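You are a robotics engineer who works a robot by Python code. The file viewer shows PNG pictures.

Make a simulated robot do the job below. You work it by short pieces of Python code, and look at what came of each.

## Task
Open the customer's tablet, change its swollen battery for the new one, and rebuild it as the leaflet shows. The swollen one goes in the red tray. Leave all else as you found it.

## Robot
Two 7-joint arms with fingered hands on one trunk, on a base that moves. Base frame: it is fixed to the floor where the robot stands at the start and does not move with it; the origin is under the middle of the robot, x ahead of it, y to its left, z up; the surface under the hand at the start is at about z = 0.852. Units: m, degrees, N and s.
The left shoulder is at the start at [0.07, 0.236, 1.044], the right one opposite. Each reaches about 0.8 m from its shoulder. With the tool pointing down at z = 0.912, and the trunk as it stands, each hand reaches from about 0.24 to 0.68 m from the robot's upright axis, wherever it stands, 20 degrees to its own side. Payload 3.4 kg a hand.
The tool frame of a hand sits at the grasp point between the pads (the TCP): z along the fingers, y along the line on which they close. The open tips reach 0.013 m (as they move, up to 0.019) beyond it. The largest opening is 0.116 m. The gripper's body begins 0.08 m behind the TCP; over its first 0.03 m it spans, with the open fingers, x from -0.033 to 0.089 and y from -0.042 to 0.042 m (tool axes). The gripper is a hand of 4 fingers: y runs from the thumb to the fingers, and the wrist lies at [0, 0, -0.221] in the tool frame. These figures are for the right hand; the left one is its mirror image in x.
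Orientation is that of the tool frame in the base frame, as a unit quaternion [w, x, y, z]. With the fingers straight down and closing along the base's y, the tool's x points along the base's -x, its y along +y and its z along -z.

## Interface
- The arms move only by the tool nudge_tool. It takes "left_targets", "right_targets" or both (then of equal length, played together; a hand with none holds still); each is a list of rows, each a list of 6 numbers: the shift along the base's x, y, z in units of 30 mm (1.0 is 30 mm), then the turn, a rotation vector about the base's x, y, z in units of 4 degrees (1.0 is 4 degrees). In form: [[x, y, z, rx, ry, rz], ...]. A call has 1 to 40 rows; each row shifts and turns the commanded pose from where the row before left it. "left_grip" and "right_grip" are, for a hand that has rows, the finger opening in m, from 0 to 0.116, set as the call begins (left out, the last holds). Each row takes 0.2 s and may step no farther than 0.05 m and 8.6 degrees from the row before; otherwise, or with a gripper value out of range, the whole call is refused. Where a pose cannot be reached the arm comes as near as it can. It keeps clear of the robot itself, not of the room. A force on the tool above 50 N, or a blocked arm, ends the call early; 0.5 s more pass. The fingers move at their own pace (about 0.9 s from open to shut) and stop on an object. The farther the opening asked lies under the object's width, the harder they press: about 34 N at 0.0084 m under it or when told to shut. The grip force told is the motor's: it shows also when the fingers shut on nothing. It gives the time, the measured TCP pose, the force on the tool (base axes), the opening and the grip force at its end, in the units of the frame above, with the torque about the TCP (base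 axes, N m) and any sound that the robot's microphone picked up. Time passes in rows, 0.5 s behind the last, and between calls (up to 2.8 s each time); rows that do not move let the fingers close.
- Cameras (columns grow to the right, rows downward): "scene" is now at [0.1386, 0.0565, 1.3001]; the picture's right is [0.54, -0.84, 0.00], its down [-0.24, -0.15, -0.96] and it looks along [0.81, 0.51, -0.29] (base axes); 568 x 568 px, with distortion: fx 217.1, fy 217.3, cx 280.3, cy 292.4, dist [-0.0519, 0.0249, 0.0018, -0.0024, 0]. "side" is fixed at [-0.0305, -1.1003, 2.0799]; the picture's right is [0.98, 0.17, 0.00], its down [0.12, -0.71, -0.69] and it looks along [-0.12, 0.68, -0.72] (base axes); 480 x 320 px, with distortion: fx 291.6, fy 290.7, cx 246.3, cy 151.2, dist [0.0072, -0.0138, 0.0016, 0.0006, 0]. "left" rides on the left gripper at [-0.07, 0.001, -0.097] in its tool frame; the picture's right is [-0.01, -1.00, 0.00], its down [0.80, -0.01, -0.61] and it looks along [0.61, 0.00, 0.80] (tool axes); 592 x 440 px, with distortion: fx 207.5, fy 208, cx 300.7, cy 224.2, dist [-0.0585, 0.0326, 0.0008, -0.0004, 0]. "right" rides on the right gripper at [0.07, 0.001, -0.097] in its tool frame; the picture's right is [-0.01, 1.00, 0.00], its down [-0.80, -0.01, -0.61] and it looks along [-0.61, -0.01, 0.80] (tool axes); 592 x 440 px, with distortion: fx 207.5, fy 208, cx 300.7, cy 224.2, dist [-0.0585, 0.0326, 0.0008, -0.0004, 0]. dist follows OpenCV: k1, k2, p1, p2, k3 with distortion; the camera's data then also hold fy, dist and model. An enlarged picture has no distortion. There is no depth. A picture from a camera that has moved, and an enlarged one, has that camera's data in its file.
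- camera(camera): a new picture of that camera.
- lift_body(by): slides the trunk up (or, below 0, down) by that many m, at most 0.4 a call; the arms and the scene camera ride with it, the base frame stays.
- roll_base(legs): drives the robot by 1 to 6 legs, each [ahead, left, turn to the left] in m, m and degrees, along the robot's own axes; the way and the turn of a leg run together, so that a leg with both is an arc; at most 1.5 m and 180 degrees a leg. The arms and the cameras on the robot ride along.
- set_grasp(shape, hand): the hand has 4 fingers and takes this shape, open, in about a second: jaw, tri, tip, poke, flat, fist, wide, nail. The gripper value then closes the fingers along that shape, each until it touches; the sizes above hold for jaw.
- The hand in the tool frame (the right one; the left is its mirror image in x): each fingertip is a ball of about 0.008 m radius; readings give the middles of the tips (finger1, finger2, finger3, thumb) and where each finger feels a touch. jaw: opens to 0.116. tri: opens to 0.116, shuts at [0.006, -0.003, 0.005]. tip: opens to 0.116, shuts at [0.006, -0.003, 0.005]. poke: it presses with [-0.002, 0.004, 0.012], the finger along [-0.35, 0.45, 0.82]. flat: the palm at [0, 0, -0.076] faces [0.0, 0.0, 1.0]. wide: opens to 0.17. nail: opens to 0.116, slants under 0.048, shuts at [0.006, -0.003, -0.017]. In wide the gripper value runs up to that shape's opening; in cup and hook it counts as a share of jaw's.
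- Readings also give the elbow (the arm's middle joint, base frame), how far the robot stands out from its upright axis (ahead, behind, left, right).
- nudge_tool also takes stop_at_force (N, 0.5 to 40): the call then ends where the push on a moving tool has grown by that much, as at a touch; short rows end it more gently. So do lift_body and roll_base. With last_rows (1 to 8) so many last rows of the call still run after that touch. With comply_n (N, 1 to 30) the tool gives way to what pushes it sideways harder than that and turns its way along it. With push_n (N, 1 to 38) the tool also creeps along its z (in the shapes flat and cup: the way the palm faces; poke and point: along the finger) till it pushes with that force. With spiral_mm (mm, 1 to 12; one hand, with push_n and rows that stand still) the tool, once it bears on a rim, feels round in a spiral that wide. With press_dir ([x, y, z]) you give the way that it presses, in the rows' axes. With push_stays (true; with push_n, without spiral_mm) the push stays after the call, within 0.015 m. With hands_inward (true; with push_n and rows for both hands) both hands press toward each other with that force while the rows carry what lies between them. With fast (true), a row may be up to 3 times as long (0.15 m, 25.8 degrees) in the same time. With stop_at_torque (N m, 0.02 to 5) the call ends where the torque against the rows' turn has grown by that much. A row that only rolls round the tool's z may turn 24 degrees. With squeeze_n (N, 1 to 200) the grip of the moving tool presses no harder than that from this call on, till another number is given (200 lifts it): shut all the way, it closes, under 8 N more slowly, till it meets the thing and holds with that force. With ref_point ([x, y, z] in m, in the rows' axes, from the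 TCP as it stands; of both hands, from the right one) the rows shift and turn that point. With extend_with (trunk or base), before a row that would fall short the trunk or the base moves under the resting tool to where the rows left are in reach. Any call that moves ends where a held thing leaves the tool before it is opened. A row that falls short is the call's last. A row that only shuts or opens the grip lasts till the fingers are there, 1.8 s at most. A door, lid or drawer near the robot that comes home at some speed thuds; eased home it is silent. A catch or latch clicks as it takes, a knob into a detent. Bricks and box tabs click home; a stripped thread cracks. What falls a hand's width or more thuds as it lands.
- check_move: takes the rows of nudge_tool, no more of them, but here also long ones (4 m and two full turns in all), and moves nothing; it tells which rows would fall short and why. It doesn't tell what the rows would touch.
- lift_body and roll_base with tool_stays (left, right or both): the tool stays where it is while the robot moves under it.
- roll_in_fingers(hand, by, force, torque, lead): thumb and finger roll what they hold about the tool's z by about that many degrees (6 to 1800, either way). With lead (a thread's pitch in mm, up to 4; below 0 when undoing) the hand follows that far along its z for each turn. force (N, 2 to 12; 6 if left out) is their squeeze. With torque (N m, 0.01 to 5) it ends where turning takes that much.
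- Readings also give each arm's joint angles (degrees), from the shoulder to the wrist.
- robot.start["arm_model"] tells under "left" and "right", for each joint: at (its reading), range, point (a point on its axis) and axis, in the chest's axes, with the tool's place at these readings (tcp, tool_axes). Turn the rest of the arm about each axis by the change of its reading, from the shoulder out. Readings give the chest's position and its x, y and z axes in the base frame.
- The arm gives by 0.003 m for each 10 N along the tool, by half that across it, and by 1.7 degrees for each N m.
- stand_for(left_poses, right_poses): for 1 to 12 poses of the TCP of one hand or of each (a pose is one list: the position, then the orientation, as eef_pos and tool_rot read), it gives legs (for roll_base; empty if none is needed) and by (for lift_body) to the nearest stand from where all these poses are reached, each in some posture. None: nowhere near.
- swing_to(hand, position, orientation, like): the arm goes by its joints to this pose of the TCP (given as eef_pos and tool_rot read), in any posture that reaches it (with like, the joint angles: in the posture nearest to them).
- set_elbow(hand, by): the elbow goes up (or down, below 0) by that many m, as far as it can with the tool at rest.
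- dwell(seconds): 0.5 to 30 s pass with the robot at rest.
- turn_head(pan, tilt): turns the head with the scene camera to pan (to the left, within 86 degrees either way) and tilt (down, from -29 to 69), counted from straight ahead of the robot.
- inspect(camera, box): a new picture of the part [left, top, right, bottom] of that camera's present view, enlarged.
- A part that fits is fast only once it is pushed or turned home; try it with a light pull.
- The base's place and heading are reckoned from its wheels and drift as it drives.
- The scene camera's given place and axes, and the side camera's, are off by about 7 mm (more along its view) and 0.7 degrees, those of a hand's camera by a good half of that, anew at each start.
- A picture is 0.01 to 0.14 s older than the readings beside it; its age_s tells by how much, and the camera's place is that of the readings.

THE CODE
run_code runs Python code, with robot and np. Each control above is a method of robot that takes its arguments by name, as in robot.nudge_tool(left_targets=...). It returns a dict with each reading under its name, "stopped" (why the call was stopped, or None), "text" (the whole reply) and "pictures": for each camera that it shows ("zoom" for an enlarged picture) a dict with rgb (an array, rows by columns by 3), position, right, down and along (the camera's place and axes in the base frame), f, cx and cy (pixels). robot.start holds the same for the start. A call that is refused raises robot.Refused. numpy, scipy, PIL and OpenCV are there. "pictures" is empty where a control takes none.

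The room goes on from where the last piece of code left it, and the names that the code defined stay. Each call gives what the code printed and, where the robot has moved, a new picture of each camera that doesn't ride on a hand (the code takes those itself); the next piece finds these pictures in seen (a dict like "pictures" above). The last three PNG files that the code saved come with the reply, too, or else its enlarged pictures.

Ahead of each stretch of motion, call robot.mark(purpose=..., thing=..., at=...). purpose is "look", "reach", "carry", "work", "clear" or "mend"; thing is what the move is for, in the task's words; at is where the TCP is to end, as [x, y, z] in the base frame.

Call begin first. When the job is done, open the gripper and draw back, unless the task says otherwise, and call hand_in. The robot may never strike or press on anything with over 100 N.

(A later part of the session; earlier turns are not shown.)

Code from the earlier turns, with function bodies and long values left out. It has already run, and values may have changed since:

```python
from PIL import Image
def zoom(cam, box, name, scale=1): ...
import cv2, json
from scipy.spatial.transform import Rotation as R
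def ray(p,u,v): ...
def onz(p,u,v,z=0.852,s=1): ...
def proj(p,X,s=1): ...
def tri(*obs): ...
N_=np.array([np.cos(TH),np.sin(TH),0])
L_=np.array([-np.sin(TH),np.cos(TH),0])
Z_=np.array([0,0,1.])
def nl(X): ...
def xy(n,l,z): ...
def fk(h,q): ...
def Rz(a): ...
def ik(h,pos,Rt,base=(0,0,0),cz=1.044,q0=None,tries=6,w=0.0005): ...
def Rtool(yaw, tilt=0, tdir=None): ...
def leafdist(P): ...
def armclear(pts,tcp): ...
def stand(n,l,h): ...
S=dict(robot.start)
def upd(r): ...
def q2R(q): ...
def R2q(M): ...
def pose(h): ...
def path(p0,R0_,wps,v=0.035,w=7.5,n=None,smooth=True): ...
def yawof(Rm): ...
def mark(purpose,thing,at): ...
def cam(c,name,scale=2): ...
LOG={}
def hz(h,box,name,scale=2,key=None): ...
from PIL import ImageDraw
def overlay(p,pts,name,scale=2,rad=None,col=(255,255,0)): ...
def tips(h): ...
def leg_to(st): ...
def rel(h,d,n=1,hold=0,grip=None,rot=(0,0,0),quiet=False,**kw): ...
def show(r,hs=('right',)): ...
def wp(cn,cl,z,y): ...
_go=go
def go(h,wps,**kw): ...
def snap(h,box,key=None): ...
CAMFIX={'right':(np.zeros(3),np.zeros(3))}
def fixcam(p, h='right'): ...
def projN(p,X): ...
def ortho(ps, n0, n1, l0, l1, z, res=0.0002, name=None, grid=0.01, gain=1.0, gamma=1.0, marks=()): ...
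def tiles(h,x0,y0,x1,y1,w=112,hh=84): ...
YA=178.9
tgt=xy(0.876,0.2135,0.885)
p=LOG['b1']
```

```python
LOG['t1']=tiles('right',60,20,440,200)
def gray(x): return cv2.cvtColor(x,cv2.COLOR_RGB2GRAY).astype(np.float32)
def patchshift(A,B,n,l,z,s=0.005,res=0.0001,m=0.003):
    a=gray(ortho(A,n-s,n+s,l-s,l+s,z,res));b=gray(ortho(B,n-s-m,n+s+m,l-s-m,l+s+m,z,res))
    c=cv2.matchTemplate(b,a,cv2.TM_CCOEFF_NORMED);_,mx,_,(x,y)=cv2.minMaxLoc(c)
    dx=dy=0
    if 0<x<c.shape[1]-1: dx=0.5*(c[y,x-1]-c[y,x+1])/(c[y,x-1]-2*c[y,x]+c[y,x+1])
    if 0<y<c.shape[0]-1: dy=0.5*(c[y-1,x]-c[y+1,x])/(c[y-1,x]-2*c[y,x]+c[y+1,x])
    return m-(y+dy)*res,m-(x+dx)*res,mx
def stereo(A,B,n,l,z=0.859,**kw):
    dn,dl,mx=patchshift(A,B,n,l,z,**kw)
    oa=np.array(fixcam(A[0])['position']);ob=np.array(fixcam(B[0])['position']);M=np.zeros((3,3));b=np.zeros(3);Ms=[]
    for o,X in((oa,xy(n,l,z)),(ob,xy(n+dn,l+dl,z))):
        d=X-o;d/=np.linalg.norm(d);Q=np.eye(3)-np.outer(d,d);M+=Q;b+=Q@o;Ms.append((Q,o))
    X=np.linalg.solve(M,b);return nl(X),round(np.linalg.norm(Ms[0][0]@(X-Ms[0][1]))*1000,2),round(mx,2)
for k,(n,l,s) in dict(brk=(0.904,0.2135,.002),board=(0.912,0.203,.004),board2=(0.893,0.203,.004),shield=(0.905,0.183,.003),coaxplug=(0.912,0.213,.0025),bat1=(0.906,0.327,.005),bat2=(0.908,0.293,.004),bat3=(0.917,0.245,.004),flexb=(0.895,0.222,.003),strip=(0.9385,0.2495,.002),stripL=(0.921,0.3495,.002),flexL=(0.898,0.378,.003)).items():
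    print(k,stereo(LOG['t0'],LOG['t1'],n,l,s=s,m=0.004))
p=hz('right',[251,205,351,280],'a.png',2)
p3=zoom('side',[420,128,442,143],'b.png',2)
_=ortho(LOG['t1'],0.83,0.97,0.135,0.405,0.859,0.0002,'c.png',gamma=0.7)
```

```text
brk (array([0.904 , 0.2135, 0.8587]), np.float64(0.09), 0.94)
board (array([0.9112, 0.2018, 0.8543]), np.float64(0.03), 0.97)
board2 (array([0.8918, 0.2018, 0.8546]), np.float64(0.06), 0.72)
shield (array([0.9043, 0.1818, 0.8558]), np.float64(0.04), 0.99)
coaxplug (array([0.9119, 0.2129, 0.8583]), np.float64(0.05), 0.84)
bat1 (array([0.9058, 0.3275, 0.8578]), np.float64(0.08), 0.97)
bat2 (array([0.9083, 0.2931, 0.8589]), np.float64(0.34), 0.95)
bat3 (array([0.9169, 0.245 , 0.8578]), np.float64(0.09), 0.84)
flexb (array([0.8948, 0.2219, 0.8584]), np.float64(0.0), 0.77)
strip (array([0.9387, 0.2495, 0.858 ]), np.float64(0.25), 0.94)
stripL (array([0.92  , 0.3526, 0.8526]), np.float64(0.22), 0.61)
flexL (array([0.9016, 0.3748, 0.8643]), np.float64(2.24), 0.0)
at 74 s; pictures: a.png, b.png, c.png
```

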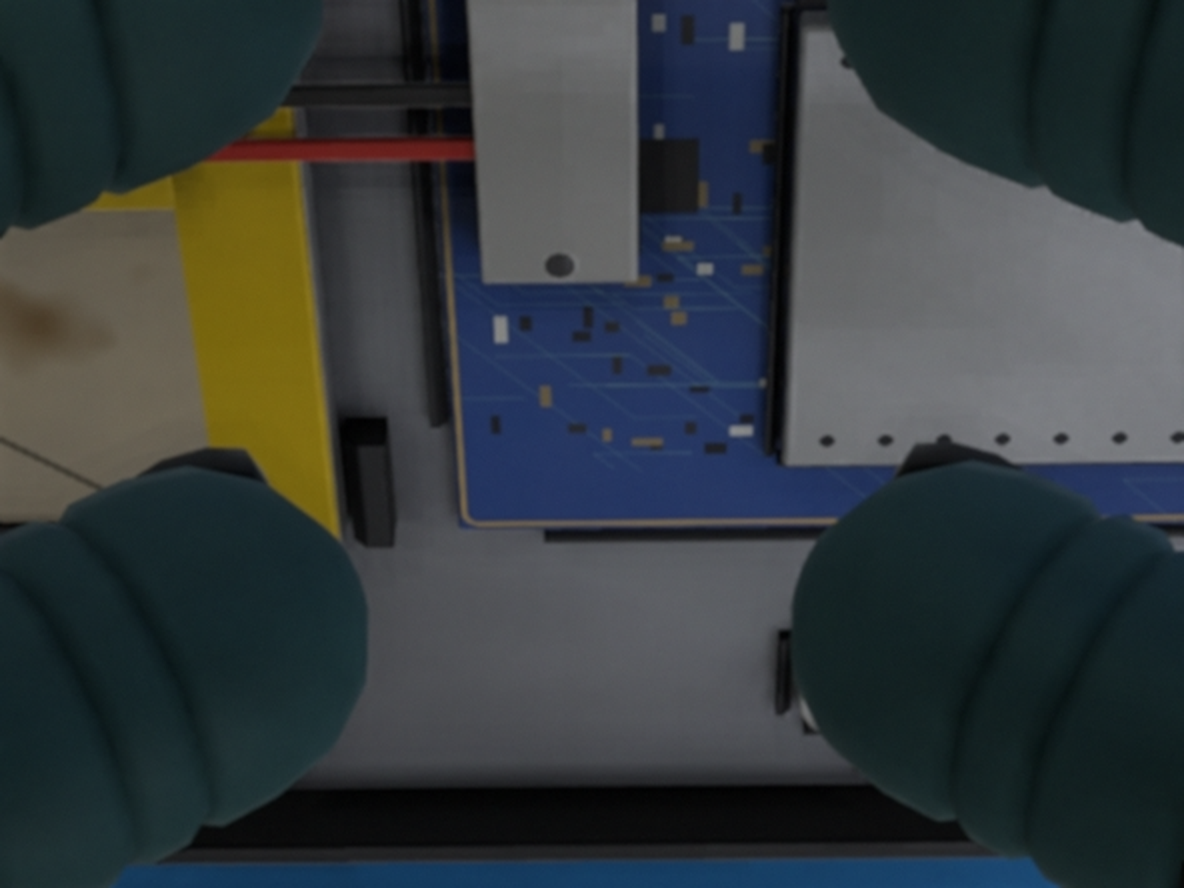

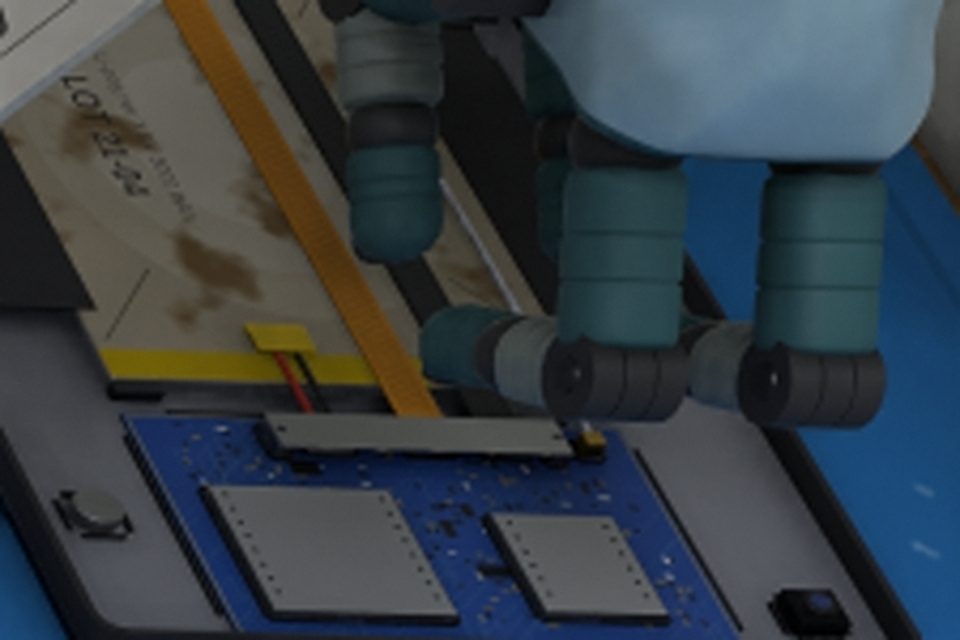

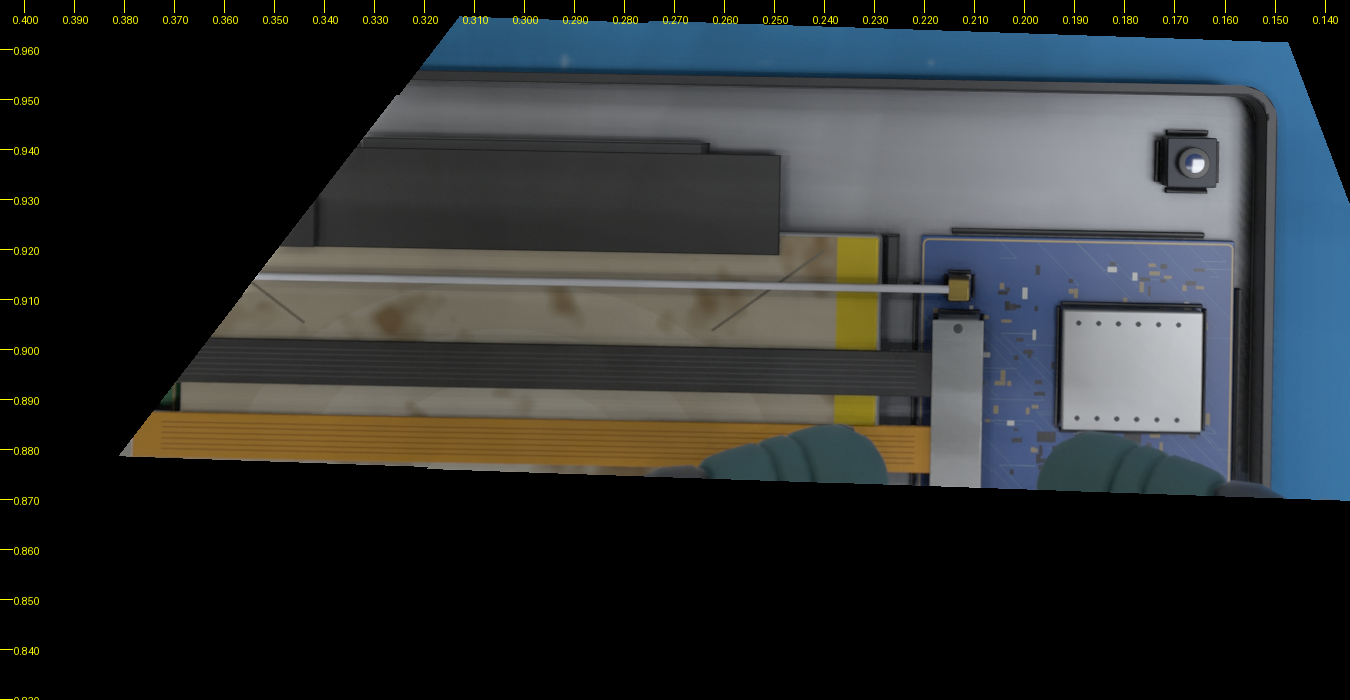

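```python
tgt=xy(0.8757,0.2135,0.8555)
r=go('right',[(tgt,Rtool(YA))],grip=0.014,v=0.008,hold=1);print(S['right_fingertips'])
p=hz('right',[241,160,361,280],'a.png',2,'b2')
```

```text
right nl [0.8769 0.2139 0.8541] yaw 179.1 z [ 0.  0. -1.] F [-0.1  0.3  0.6] T [0.0, 0.0, 0.01] w 0.0134 gf 0.0 q [67, 71, -99, 67, -84, 59, -21]
  t 75.4 
[[0.0192, 0.0144, -0.0171], [-0.0189, 0.0149, -0.017], [-0.0193, -0.0145, -0.0161], [0.0195, -0.0143, -0.0174]]
at 75 s; pictures: scene, side, a.png
```

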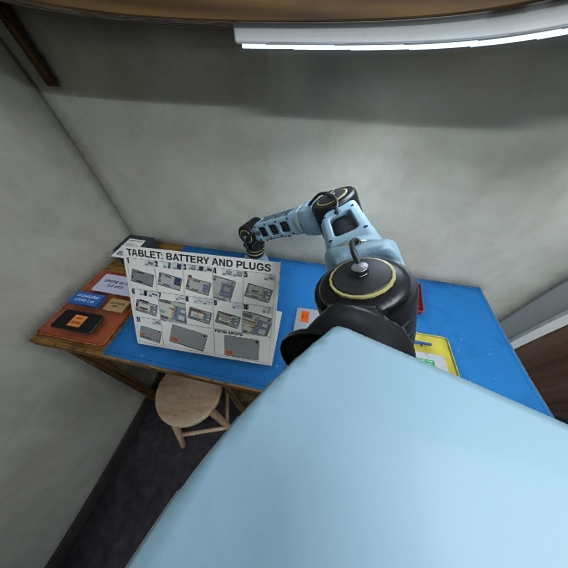

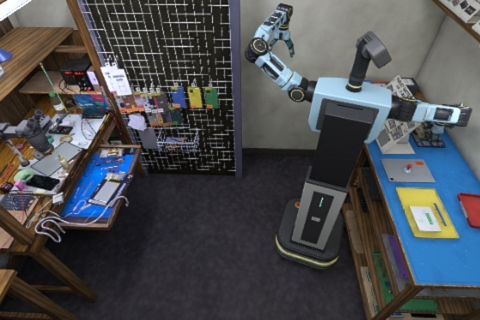

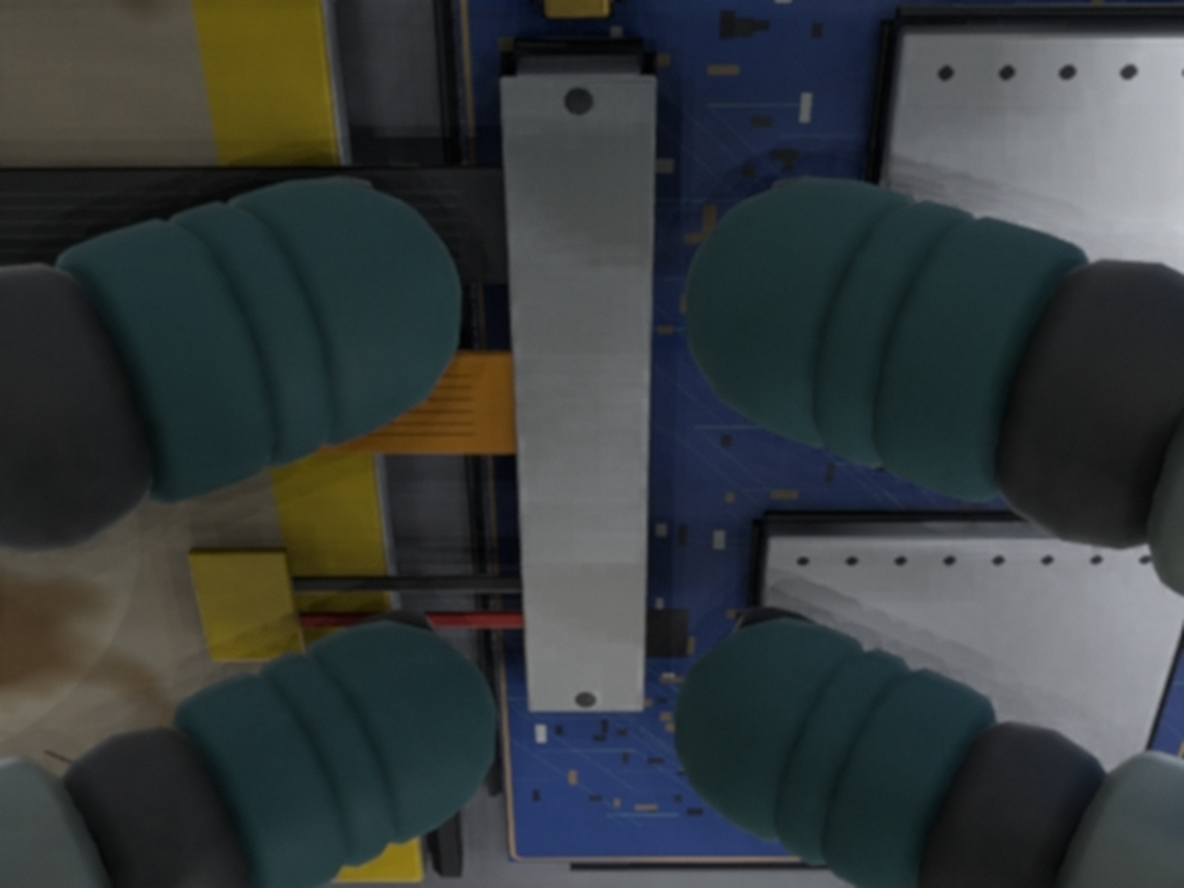

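```python
mark('reach','the bracket',xy(0.8769,0.2139,0.849))
r=rel('right',[0,0,-0.009],6,stop_at_force=2)
r=upd(robot.nudge_tool(right_targets=[[0]*6]*4,push_n=3));show(r)
p=hz('right',[241,160,361,280],'a.png',2,'b3')
r=upd(robot.nudge_tool(right_targets=[[0]*6]*3,right_grip=0.0,squeeze_n=6,push_n=3));show(r);print(S['right_fingertips'])
p=hz('right',[241,160,361,280],'b.png',2,'b4')
```

```text
right nl [0.8745 0.2143 0.8524] yaw 179.0 z [ 0.  0. -1.] F [-0.8  0.6  0.6] T [0.01, -0.03, 0.0] w 0.0135 gf 0.1 q [67, 71, -99, 67, -84, 58, -21]
  t 77.0 right_touch: [-, -, -, [0.018, -0.0134, -0.0073]] | stopped in row 6 (right hand): the force on the tool changed by as much as was asked; the commanded pose now lies on the row's line, as far along as the tool got
right nl [0.8752 0.2154 0.8513] yaw 179.0 z [ 0.     0.002 -1.   ] F [ 1.4 -0.1  3.3] T [0.06, 0.02, -0.03] w 0.0137 gf 0.0 q [67, 71, -99, 66, -84, 58, -21]
  t 78.2 left_mean force: [-0.06, -0.24, -0.16] | right_mean force: [0.19, 0.35, 2.08] | right_touch: [-, -, [-0.0176, -0.0124, -0.0089], [0.0182, -0.0123, -0.0094]]
right nl [0.8746 0.2154 0.8508] yaw 179.0 z [ 0.  0. -1.] F [0.6 0.9 3. ] T [-0.01, 0.0, 0.04] w 0.0001 gf 6.3 q [67, 71, -99, 67, -84, 58, -21]
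  t 79.5 left_mean force: [0.13, 0.0, -0.08] | right_mean force: [0.2, 1.28, 2.59] | right_touch: [[0.0165, 0.0047, -0.01], [-0.0214, 0.0048, -0.0104], [-0.0185, -0.0049, -0.011], [0.0158, -0.004, -0.0106]]
[[0.0184, 0.0065, -0.0169], [-0.0192, 0.0071, -0.017], [-0.0193, -0.0073, -0.0179], [0.0186, -0.008, -0.0176]]
at 80 s; pictures: scene, side, a.png, b.png
```

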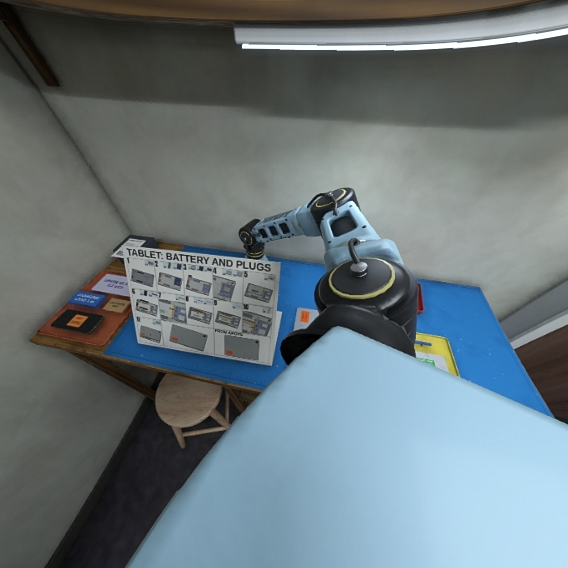

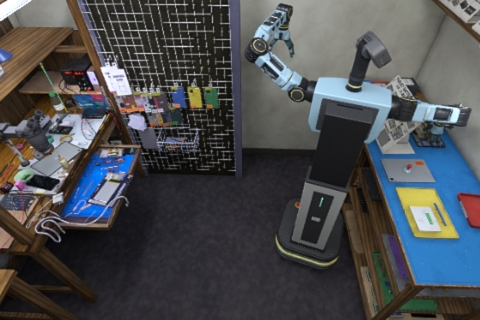

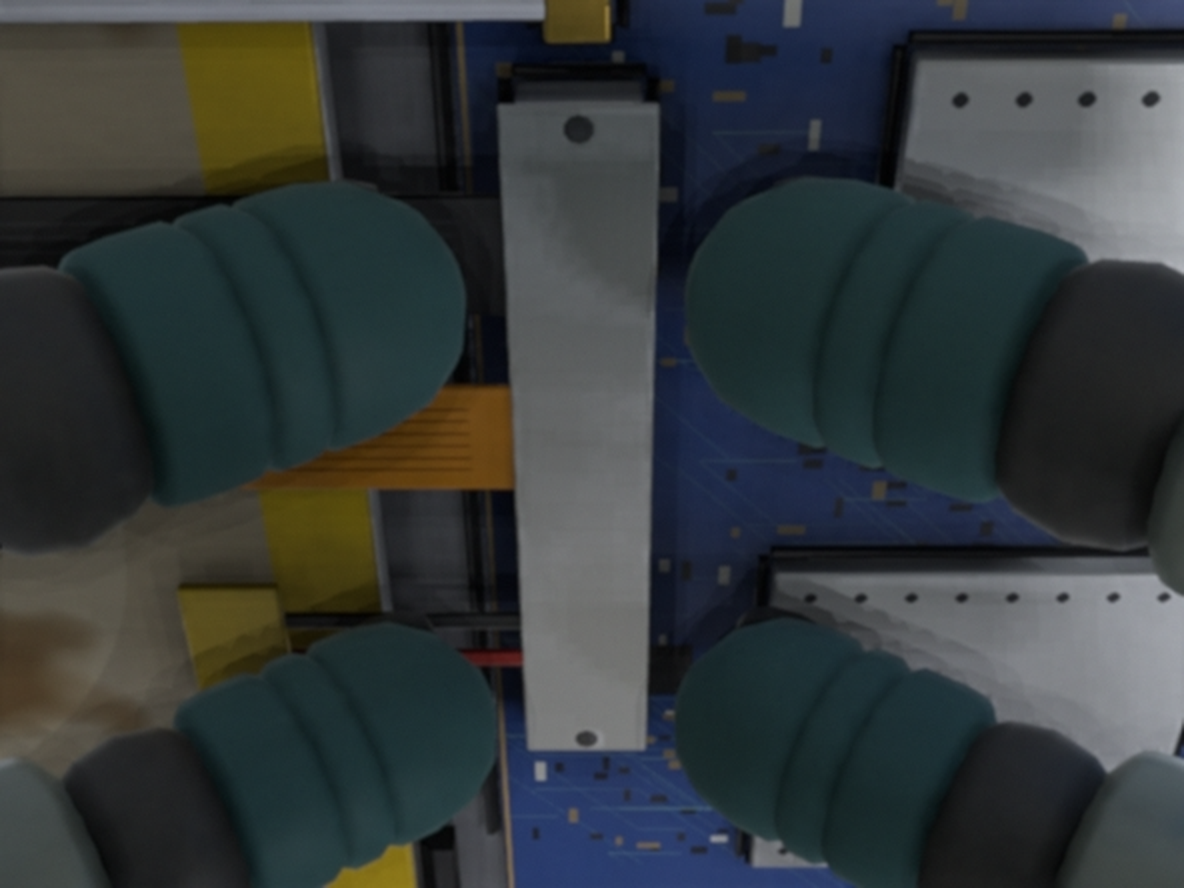

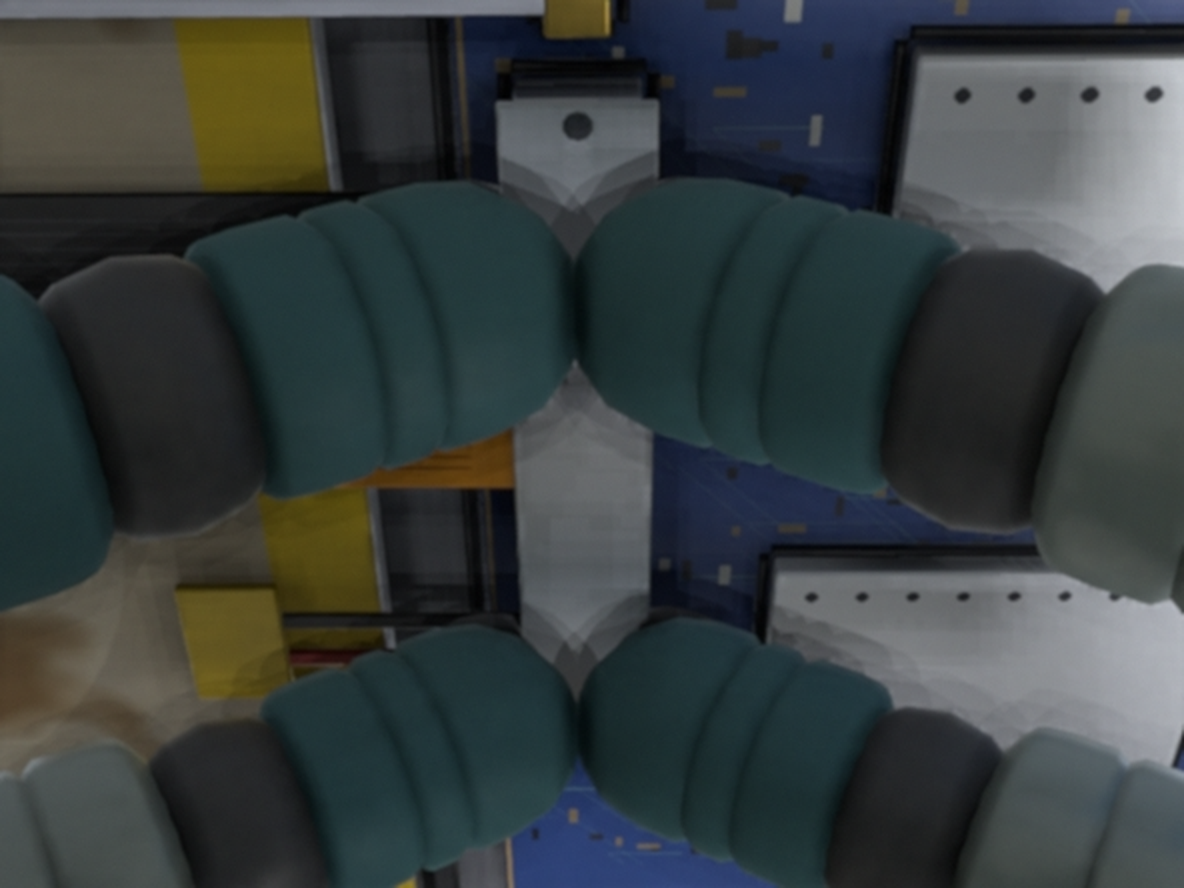

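```python
BR_HOME=pose('right')
mark('work','the bracket',BR_HOME[0]+np.array([0,0,0.012]))
r=rel('right',[0,0,0],1,grip=0.0,squeeze_n=15,hold=1);print(S['right_fingertips'])
p=hz('right',[241,160,361,280],'a.png',2,'b5')
r=rel('right',[0,0,0.008],5,hold=1);print(S['right_fingertips'])
p=hz('right',[241,160,361,280],'b.png',2,'b6')
```

```text
right nl [0.8755 0.2148 0.8507] yaw 179.0 z [ 0.  0. -1.] F [0.8 0.3 1.8] T [-0.01, 0.01, 0.0] w 0.0001 gf 15.4 q [67, 71, -99, 67, -84, 58, -21]
  t 80.0 left_mean force: [0.28, -0.35, -0.12] | right_mean force: [0.3, 0.9, 2.63] | right_touch: [[0.0156, 0.0057, -0.0098], [-0.0208, 0.0046, -0.0101], [-0.018, -0.0057, -0.0095], [0.015, -0.004, -0.0096]]
[[0.0191, 0.007, -0.0182], [-0.0192, 0.0071, -0.017], [-0.0193, -0.0073, -0.0179], [0.0186, -0.007, -0.018]]
right nl [0.875  0.2143 0.8581] yaw 179.0 z [ 0.  0. -1.] F [-0.1 -0.6  0. ] T [0.0, 0.01, 0.03] w 0.0001 gf 15.4 q [67, 72, -98, 68, -85, 59, -21]
  t 81.5 right_touch: [-, -, [-0.0178, -0.004, -0.0134], -] | heard: pop
[[0.0191, 0.0052, -0.0176], [-0.02, 0.0049, -0.0185], [-0.0187, -0.006, -0.0183], [0.0198, -0.0049, -0.0187]]
at 81 s; pictures: scene, side, a.png, b.png
```

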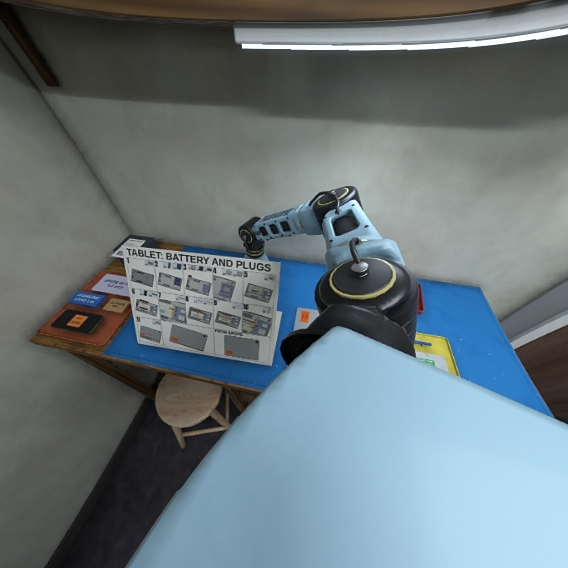

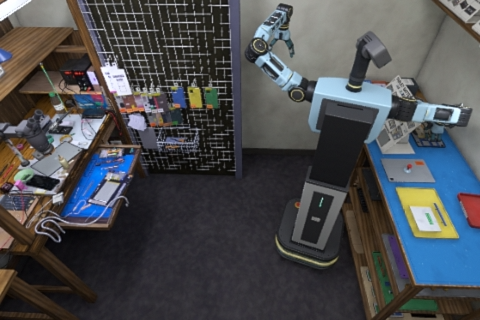

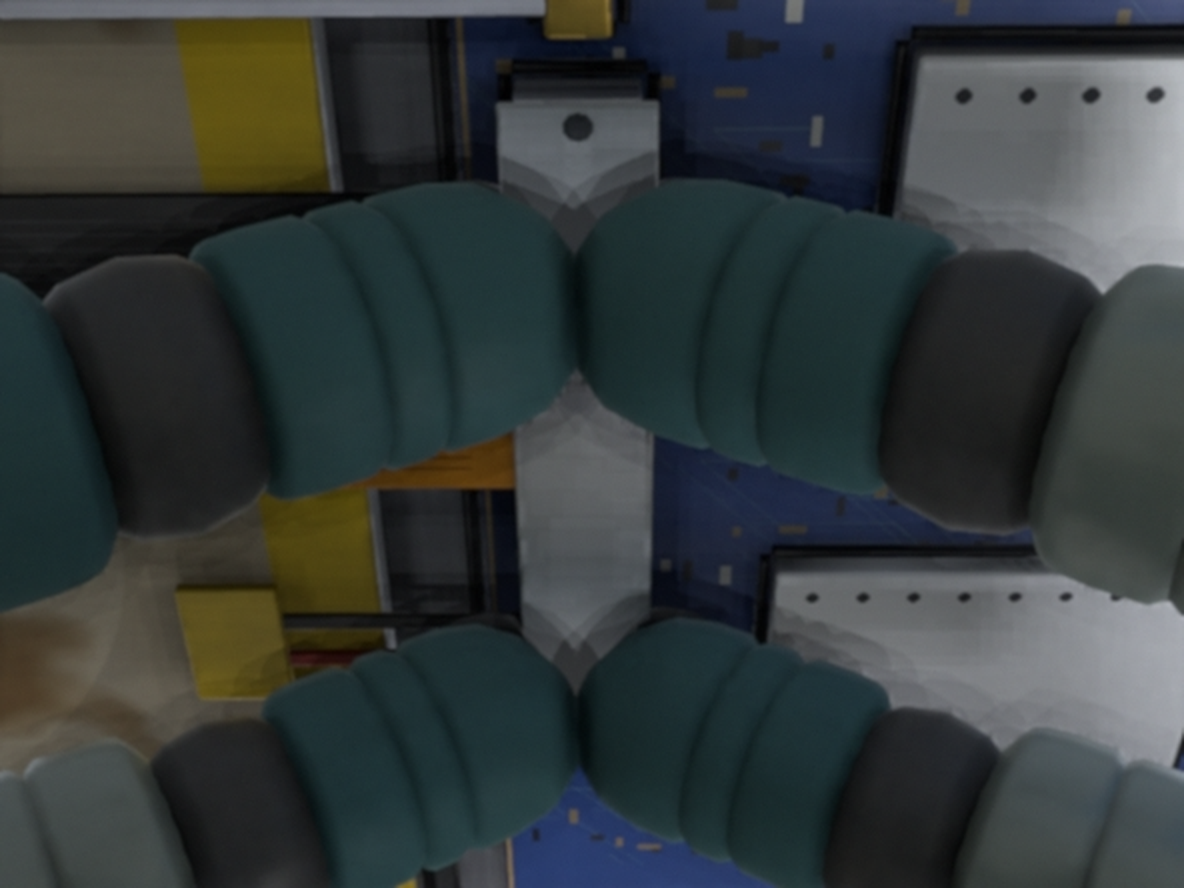

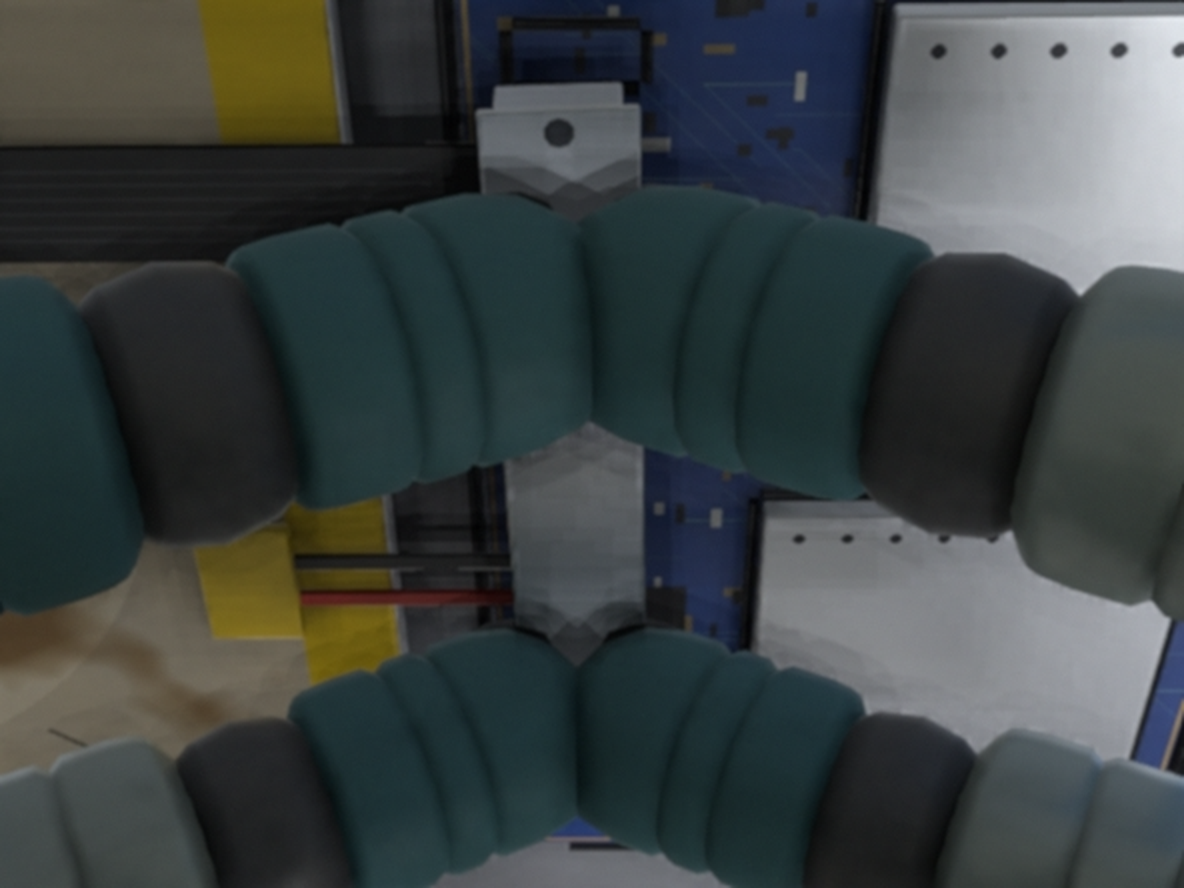

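```python
p,Rm=pose('right')
tgt=xy(0.825,0.095,0.852)
mark('carry','the bracket',tgt-np.array([0,0,0.004]))
r=go('right',[(p+np.array([0,0,0.016]),Rm),(xy(0.83,0.11,0.874),Rm),(tgt+np.array([0,0,0.004]),Rm)],v=0.012)
p=hz('right',[241,160,361,280],'a.png',2,'b7')
r=rel('right',[0,0,-0.014],9,stop_at_force=1.5)
p=hz('right',[241,160,361,280],'b.png',2,'b8')
```

```text
right nl [0.8254 0.0949 0.8563] yaw 179.0 z [ 0.  0. -1.] F [0.  0.2 0.4] T [0.01, -0.03, -0.02] w 0.0001 gf 14.8 q [62, 95, -101, 98, -93, 50, -13]
  t 85.1 
right nl [0.8252 0.0938 0.845 ] yaw 179.1 z [ 0.  0. -1.] F [-0.2 -0.2  0. ] T [-0.02, -0.01, -0.01] w 0.0001 gf 15.2 q [61, 94, -102, 96, -93, 49, -13]
  t 87.4 stopped in row 9 (right hand): the force on the tool changed by as much as was asked; the commanded pose now lies on the row's line, as far along as the tool got
at 87 s; pictures: scene, side, a.png, b.png
```

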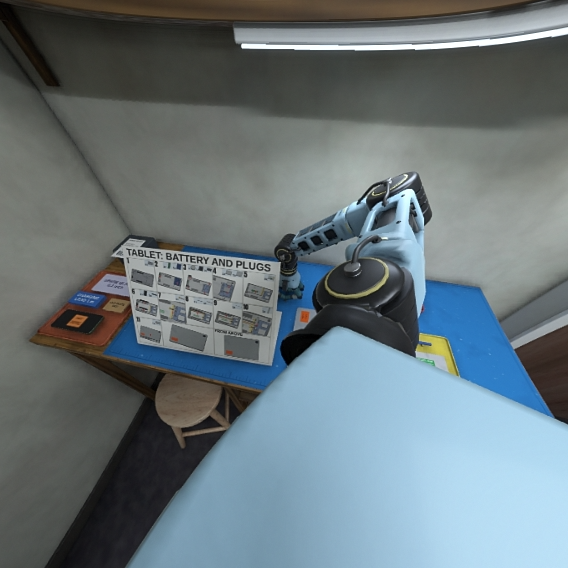

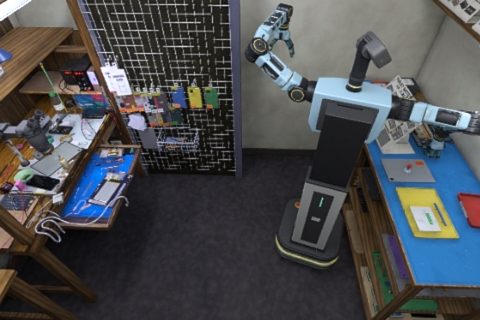

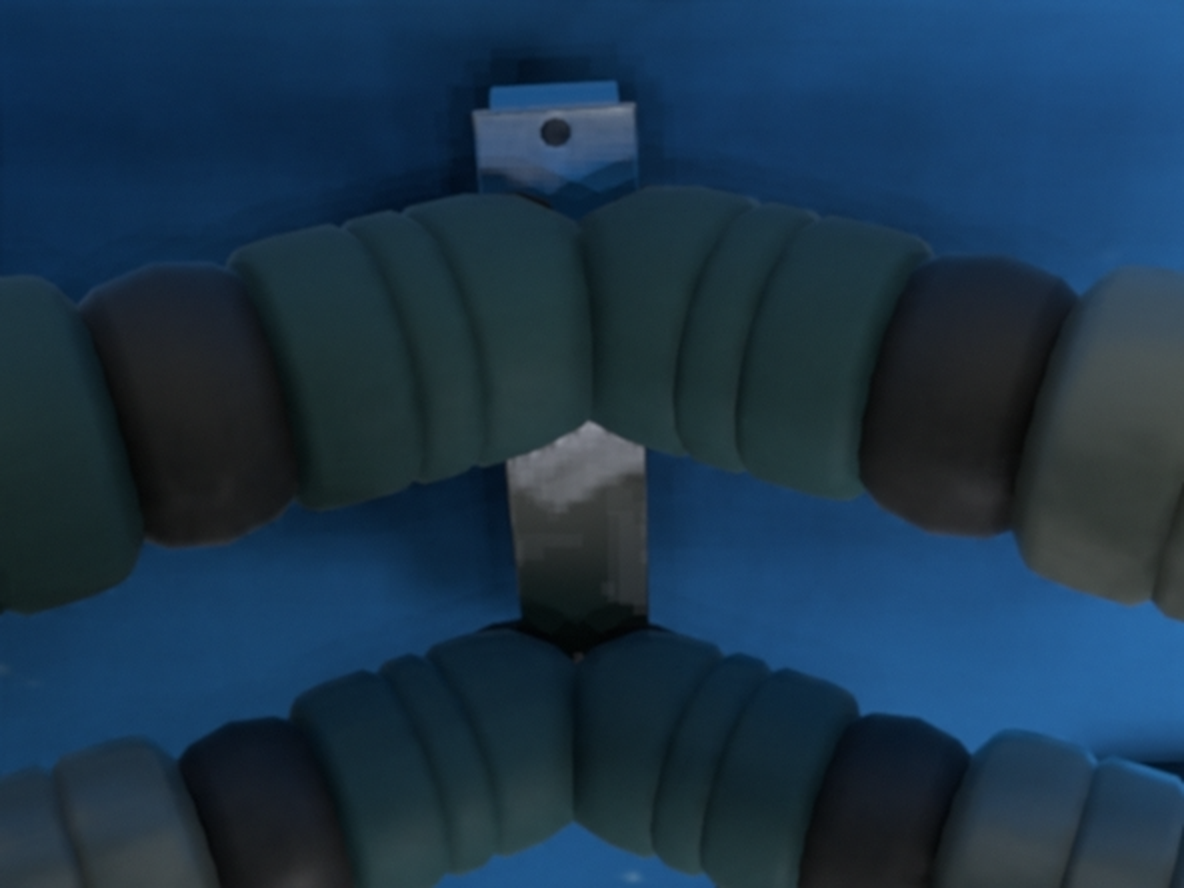

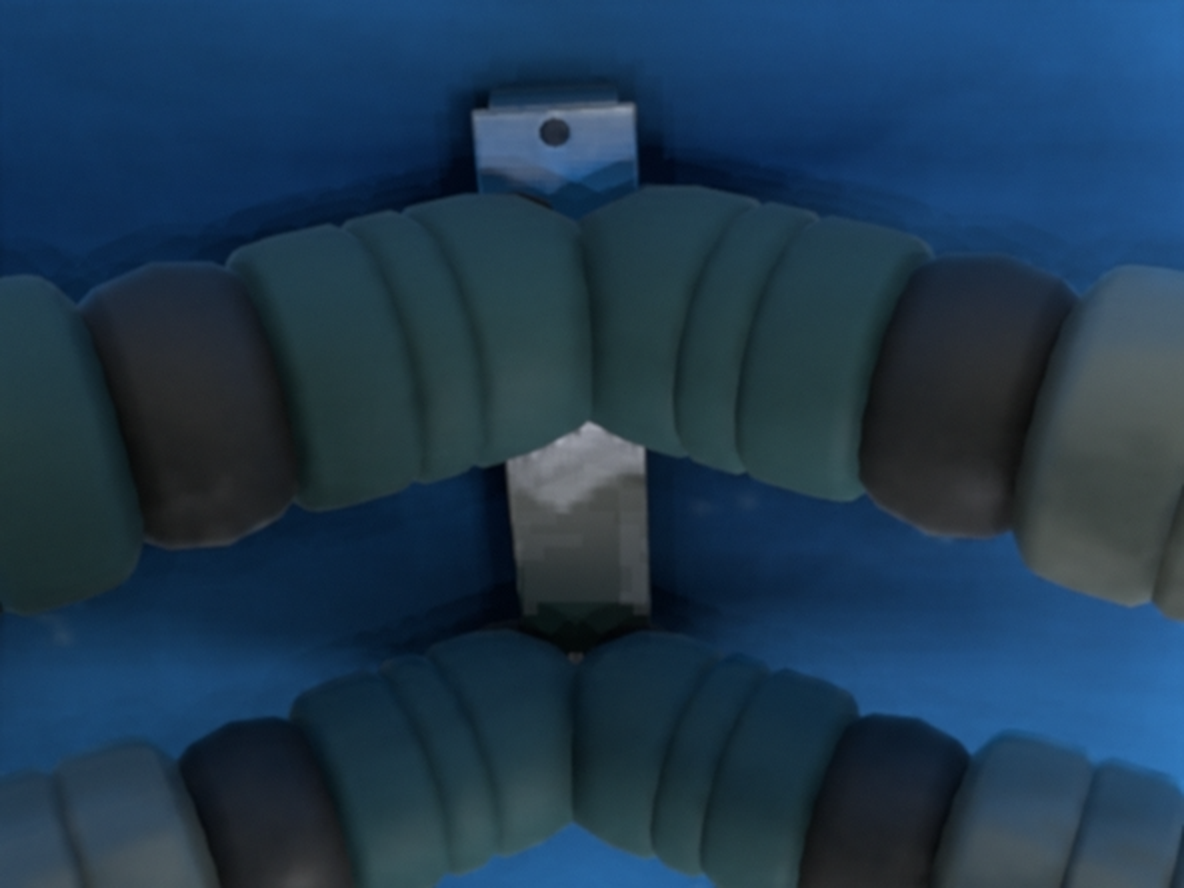

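```python
BR_PARK=pose('right')
mark('clear','the bracket',BR_PARK[0]+np.array([0,0,0.02]))
r=rel('right',[0,0,0],1,grip=0.014,quiet=True)
r=rel('right',[0,0,0.022],3,quiet=True)
p=hz('right',[241,140,361,260],'a.png',2,'b9')
YB=88.9
tgt=xy(0.9135,0.297,0.875)
mark('reach','the coax',xy(0.9135,0.297,0.851))
r=go('right',[(xy(0.87,0.17,0.90),Rtool(140)),(xy(0.9135,0.28,0.89),Rtool(95)),(tgt,Rtool(YB))],grip=0.0,squeeze_n=200,hold=1);print(S['right_fingertips'],nl(np.array(S['right_elbow'])))
p=hz('right',[251,190,351,290],'b.png',2,'x1')
LOG['x1f']=cam('right','c.png');LOG['x1f']['pose']=pose('right')
```

```text
right nl [0.9136 0.2969 0.8748] yaw 88.7 z [-0.002 -0.001 -1.   ] F [-0.4 -1.   0.1] T [0.0, -0.06, -0.02] w 0.0001 gf 34.5 q [67, 41, -87, 16, -83, 70, 47]
  t 93.4 
[[0.019, 0.0043, -0.0195], [-0.0196, 0.0032, -0.0197], [-0.0194, -0.004, -0.0179], [0.0194, -0.0042, -0.0186]] [0.6925 0.1082 1.1959]
at 93 s; pictures: scene, side, a.png, b.png, c.png
```

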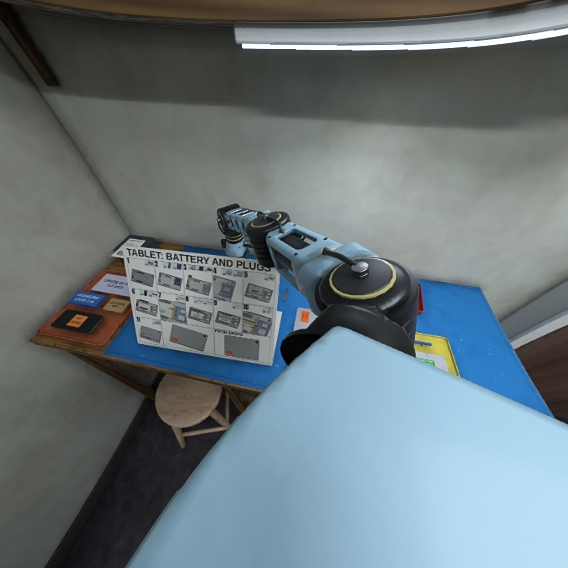

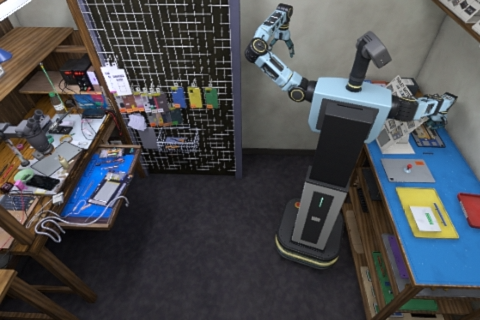

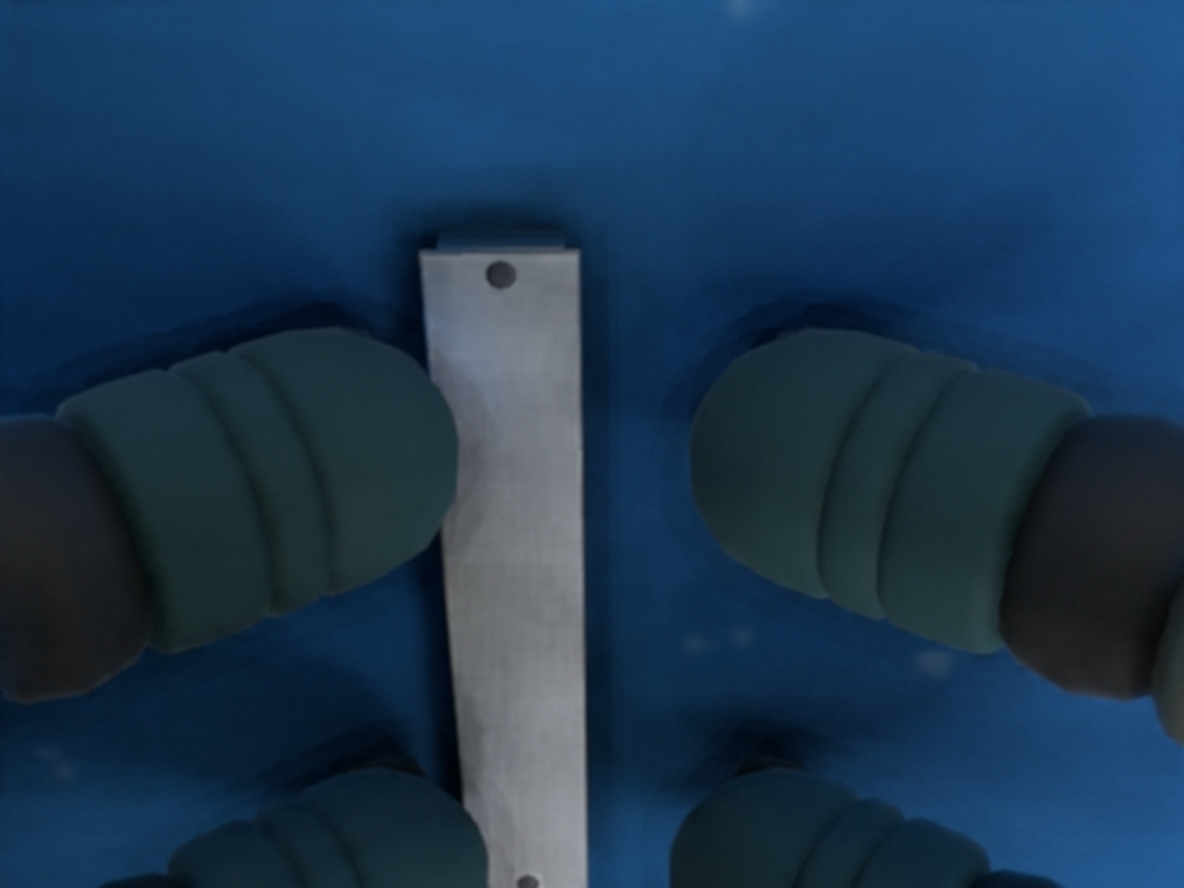

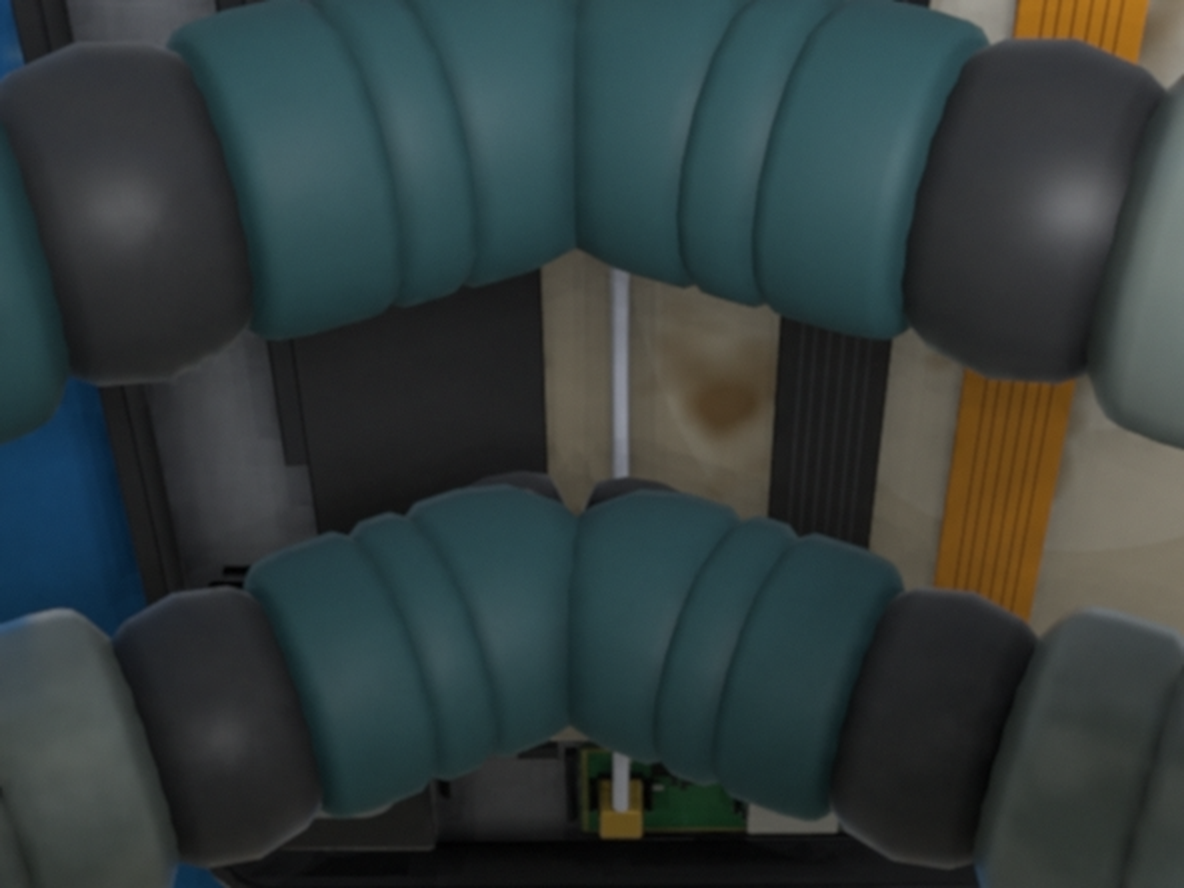

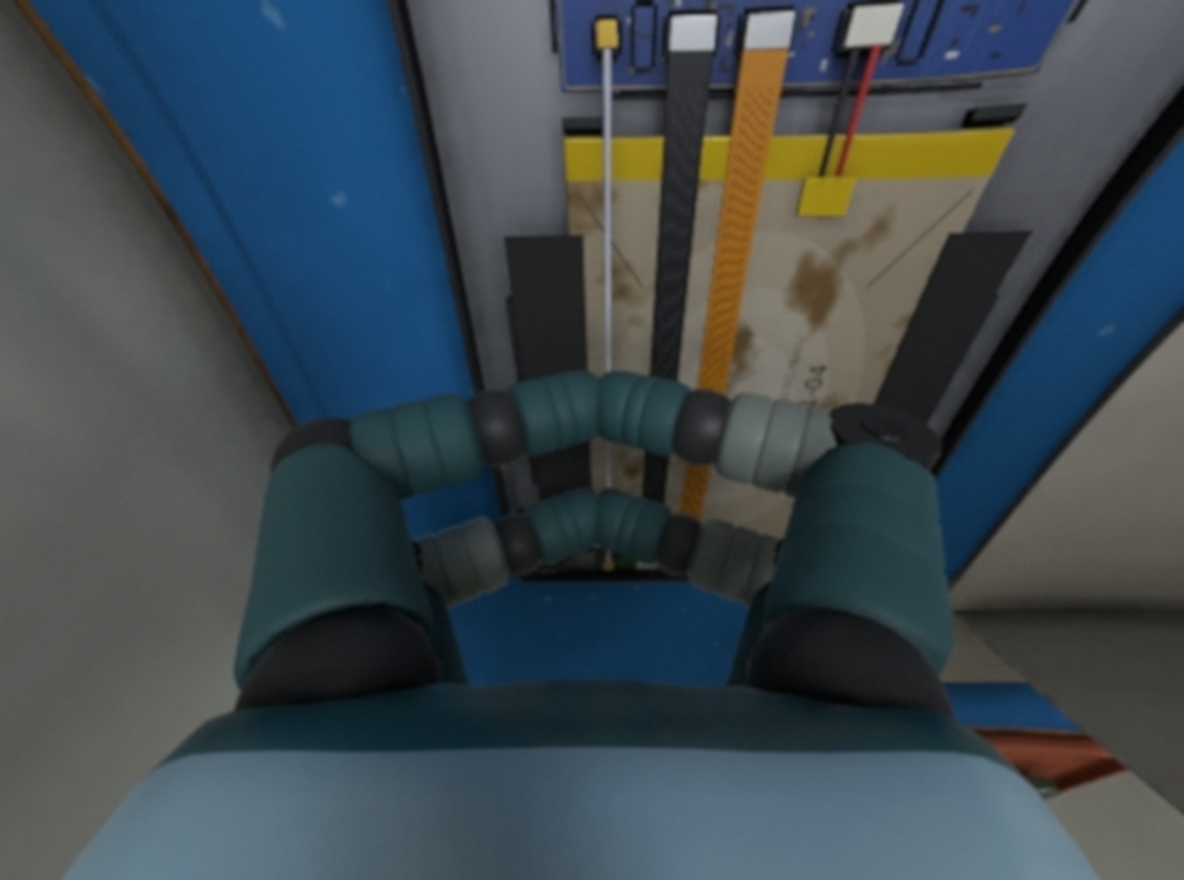

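```python
print(nl(LOG['b9']['pose'][0]),nl(BR_PARK[0]))
print(S['chest position'],S['robot x, y, heading'])
p1=zoom('scene',[262,268,312,318],'a.png',1.8)
p3=zoom('side',[405,135,445,162],'b.png',2)
LOG['t2']=tiles('right',230,0,540,185)
_=ortho(LOG['t2'],0.78,0.97,0.17,0.33,0.8585,0.0002,'c.png',gamma=0.8)
```

```text
[0.8263 0.0948 0.8473] [0.8252 0.0938 0.845 ]
[0.2345, 0.0052, 1.2764] [0.2322, 0.0024, 82.2]
at 93 s; pictures: a.png, b.png, c.png
```

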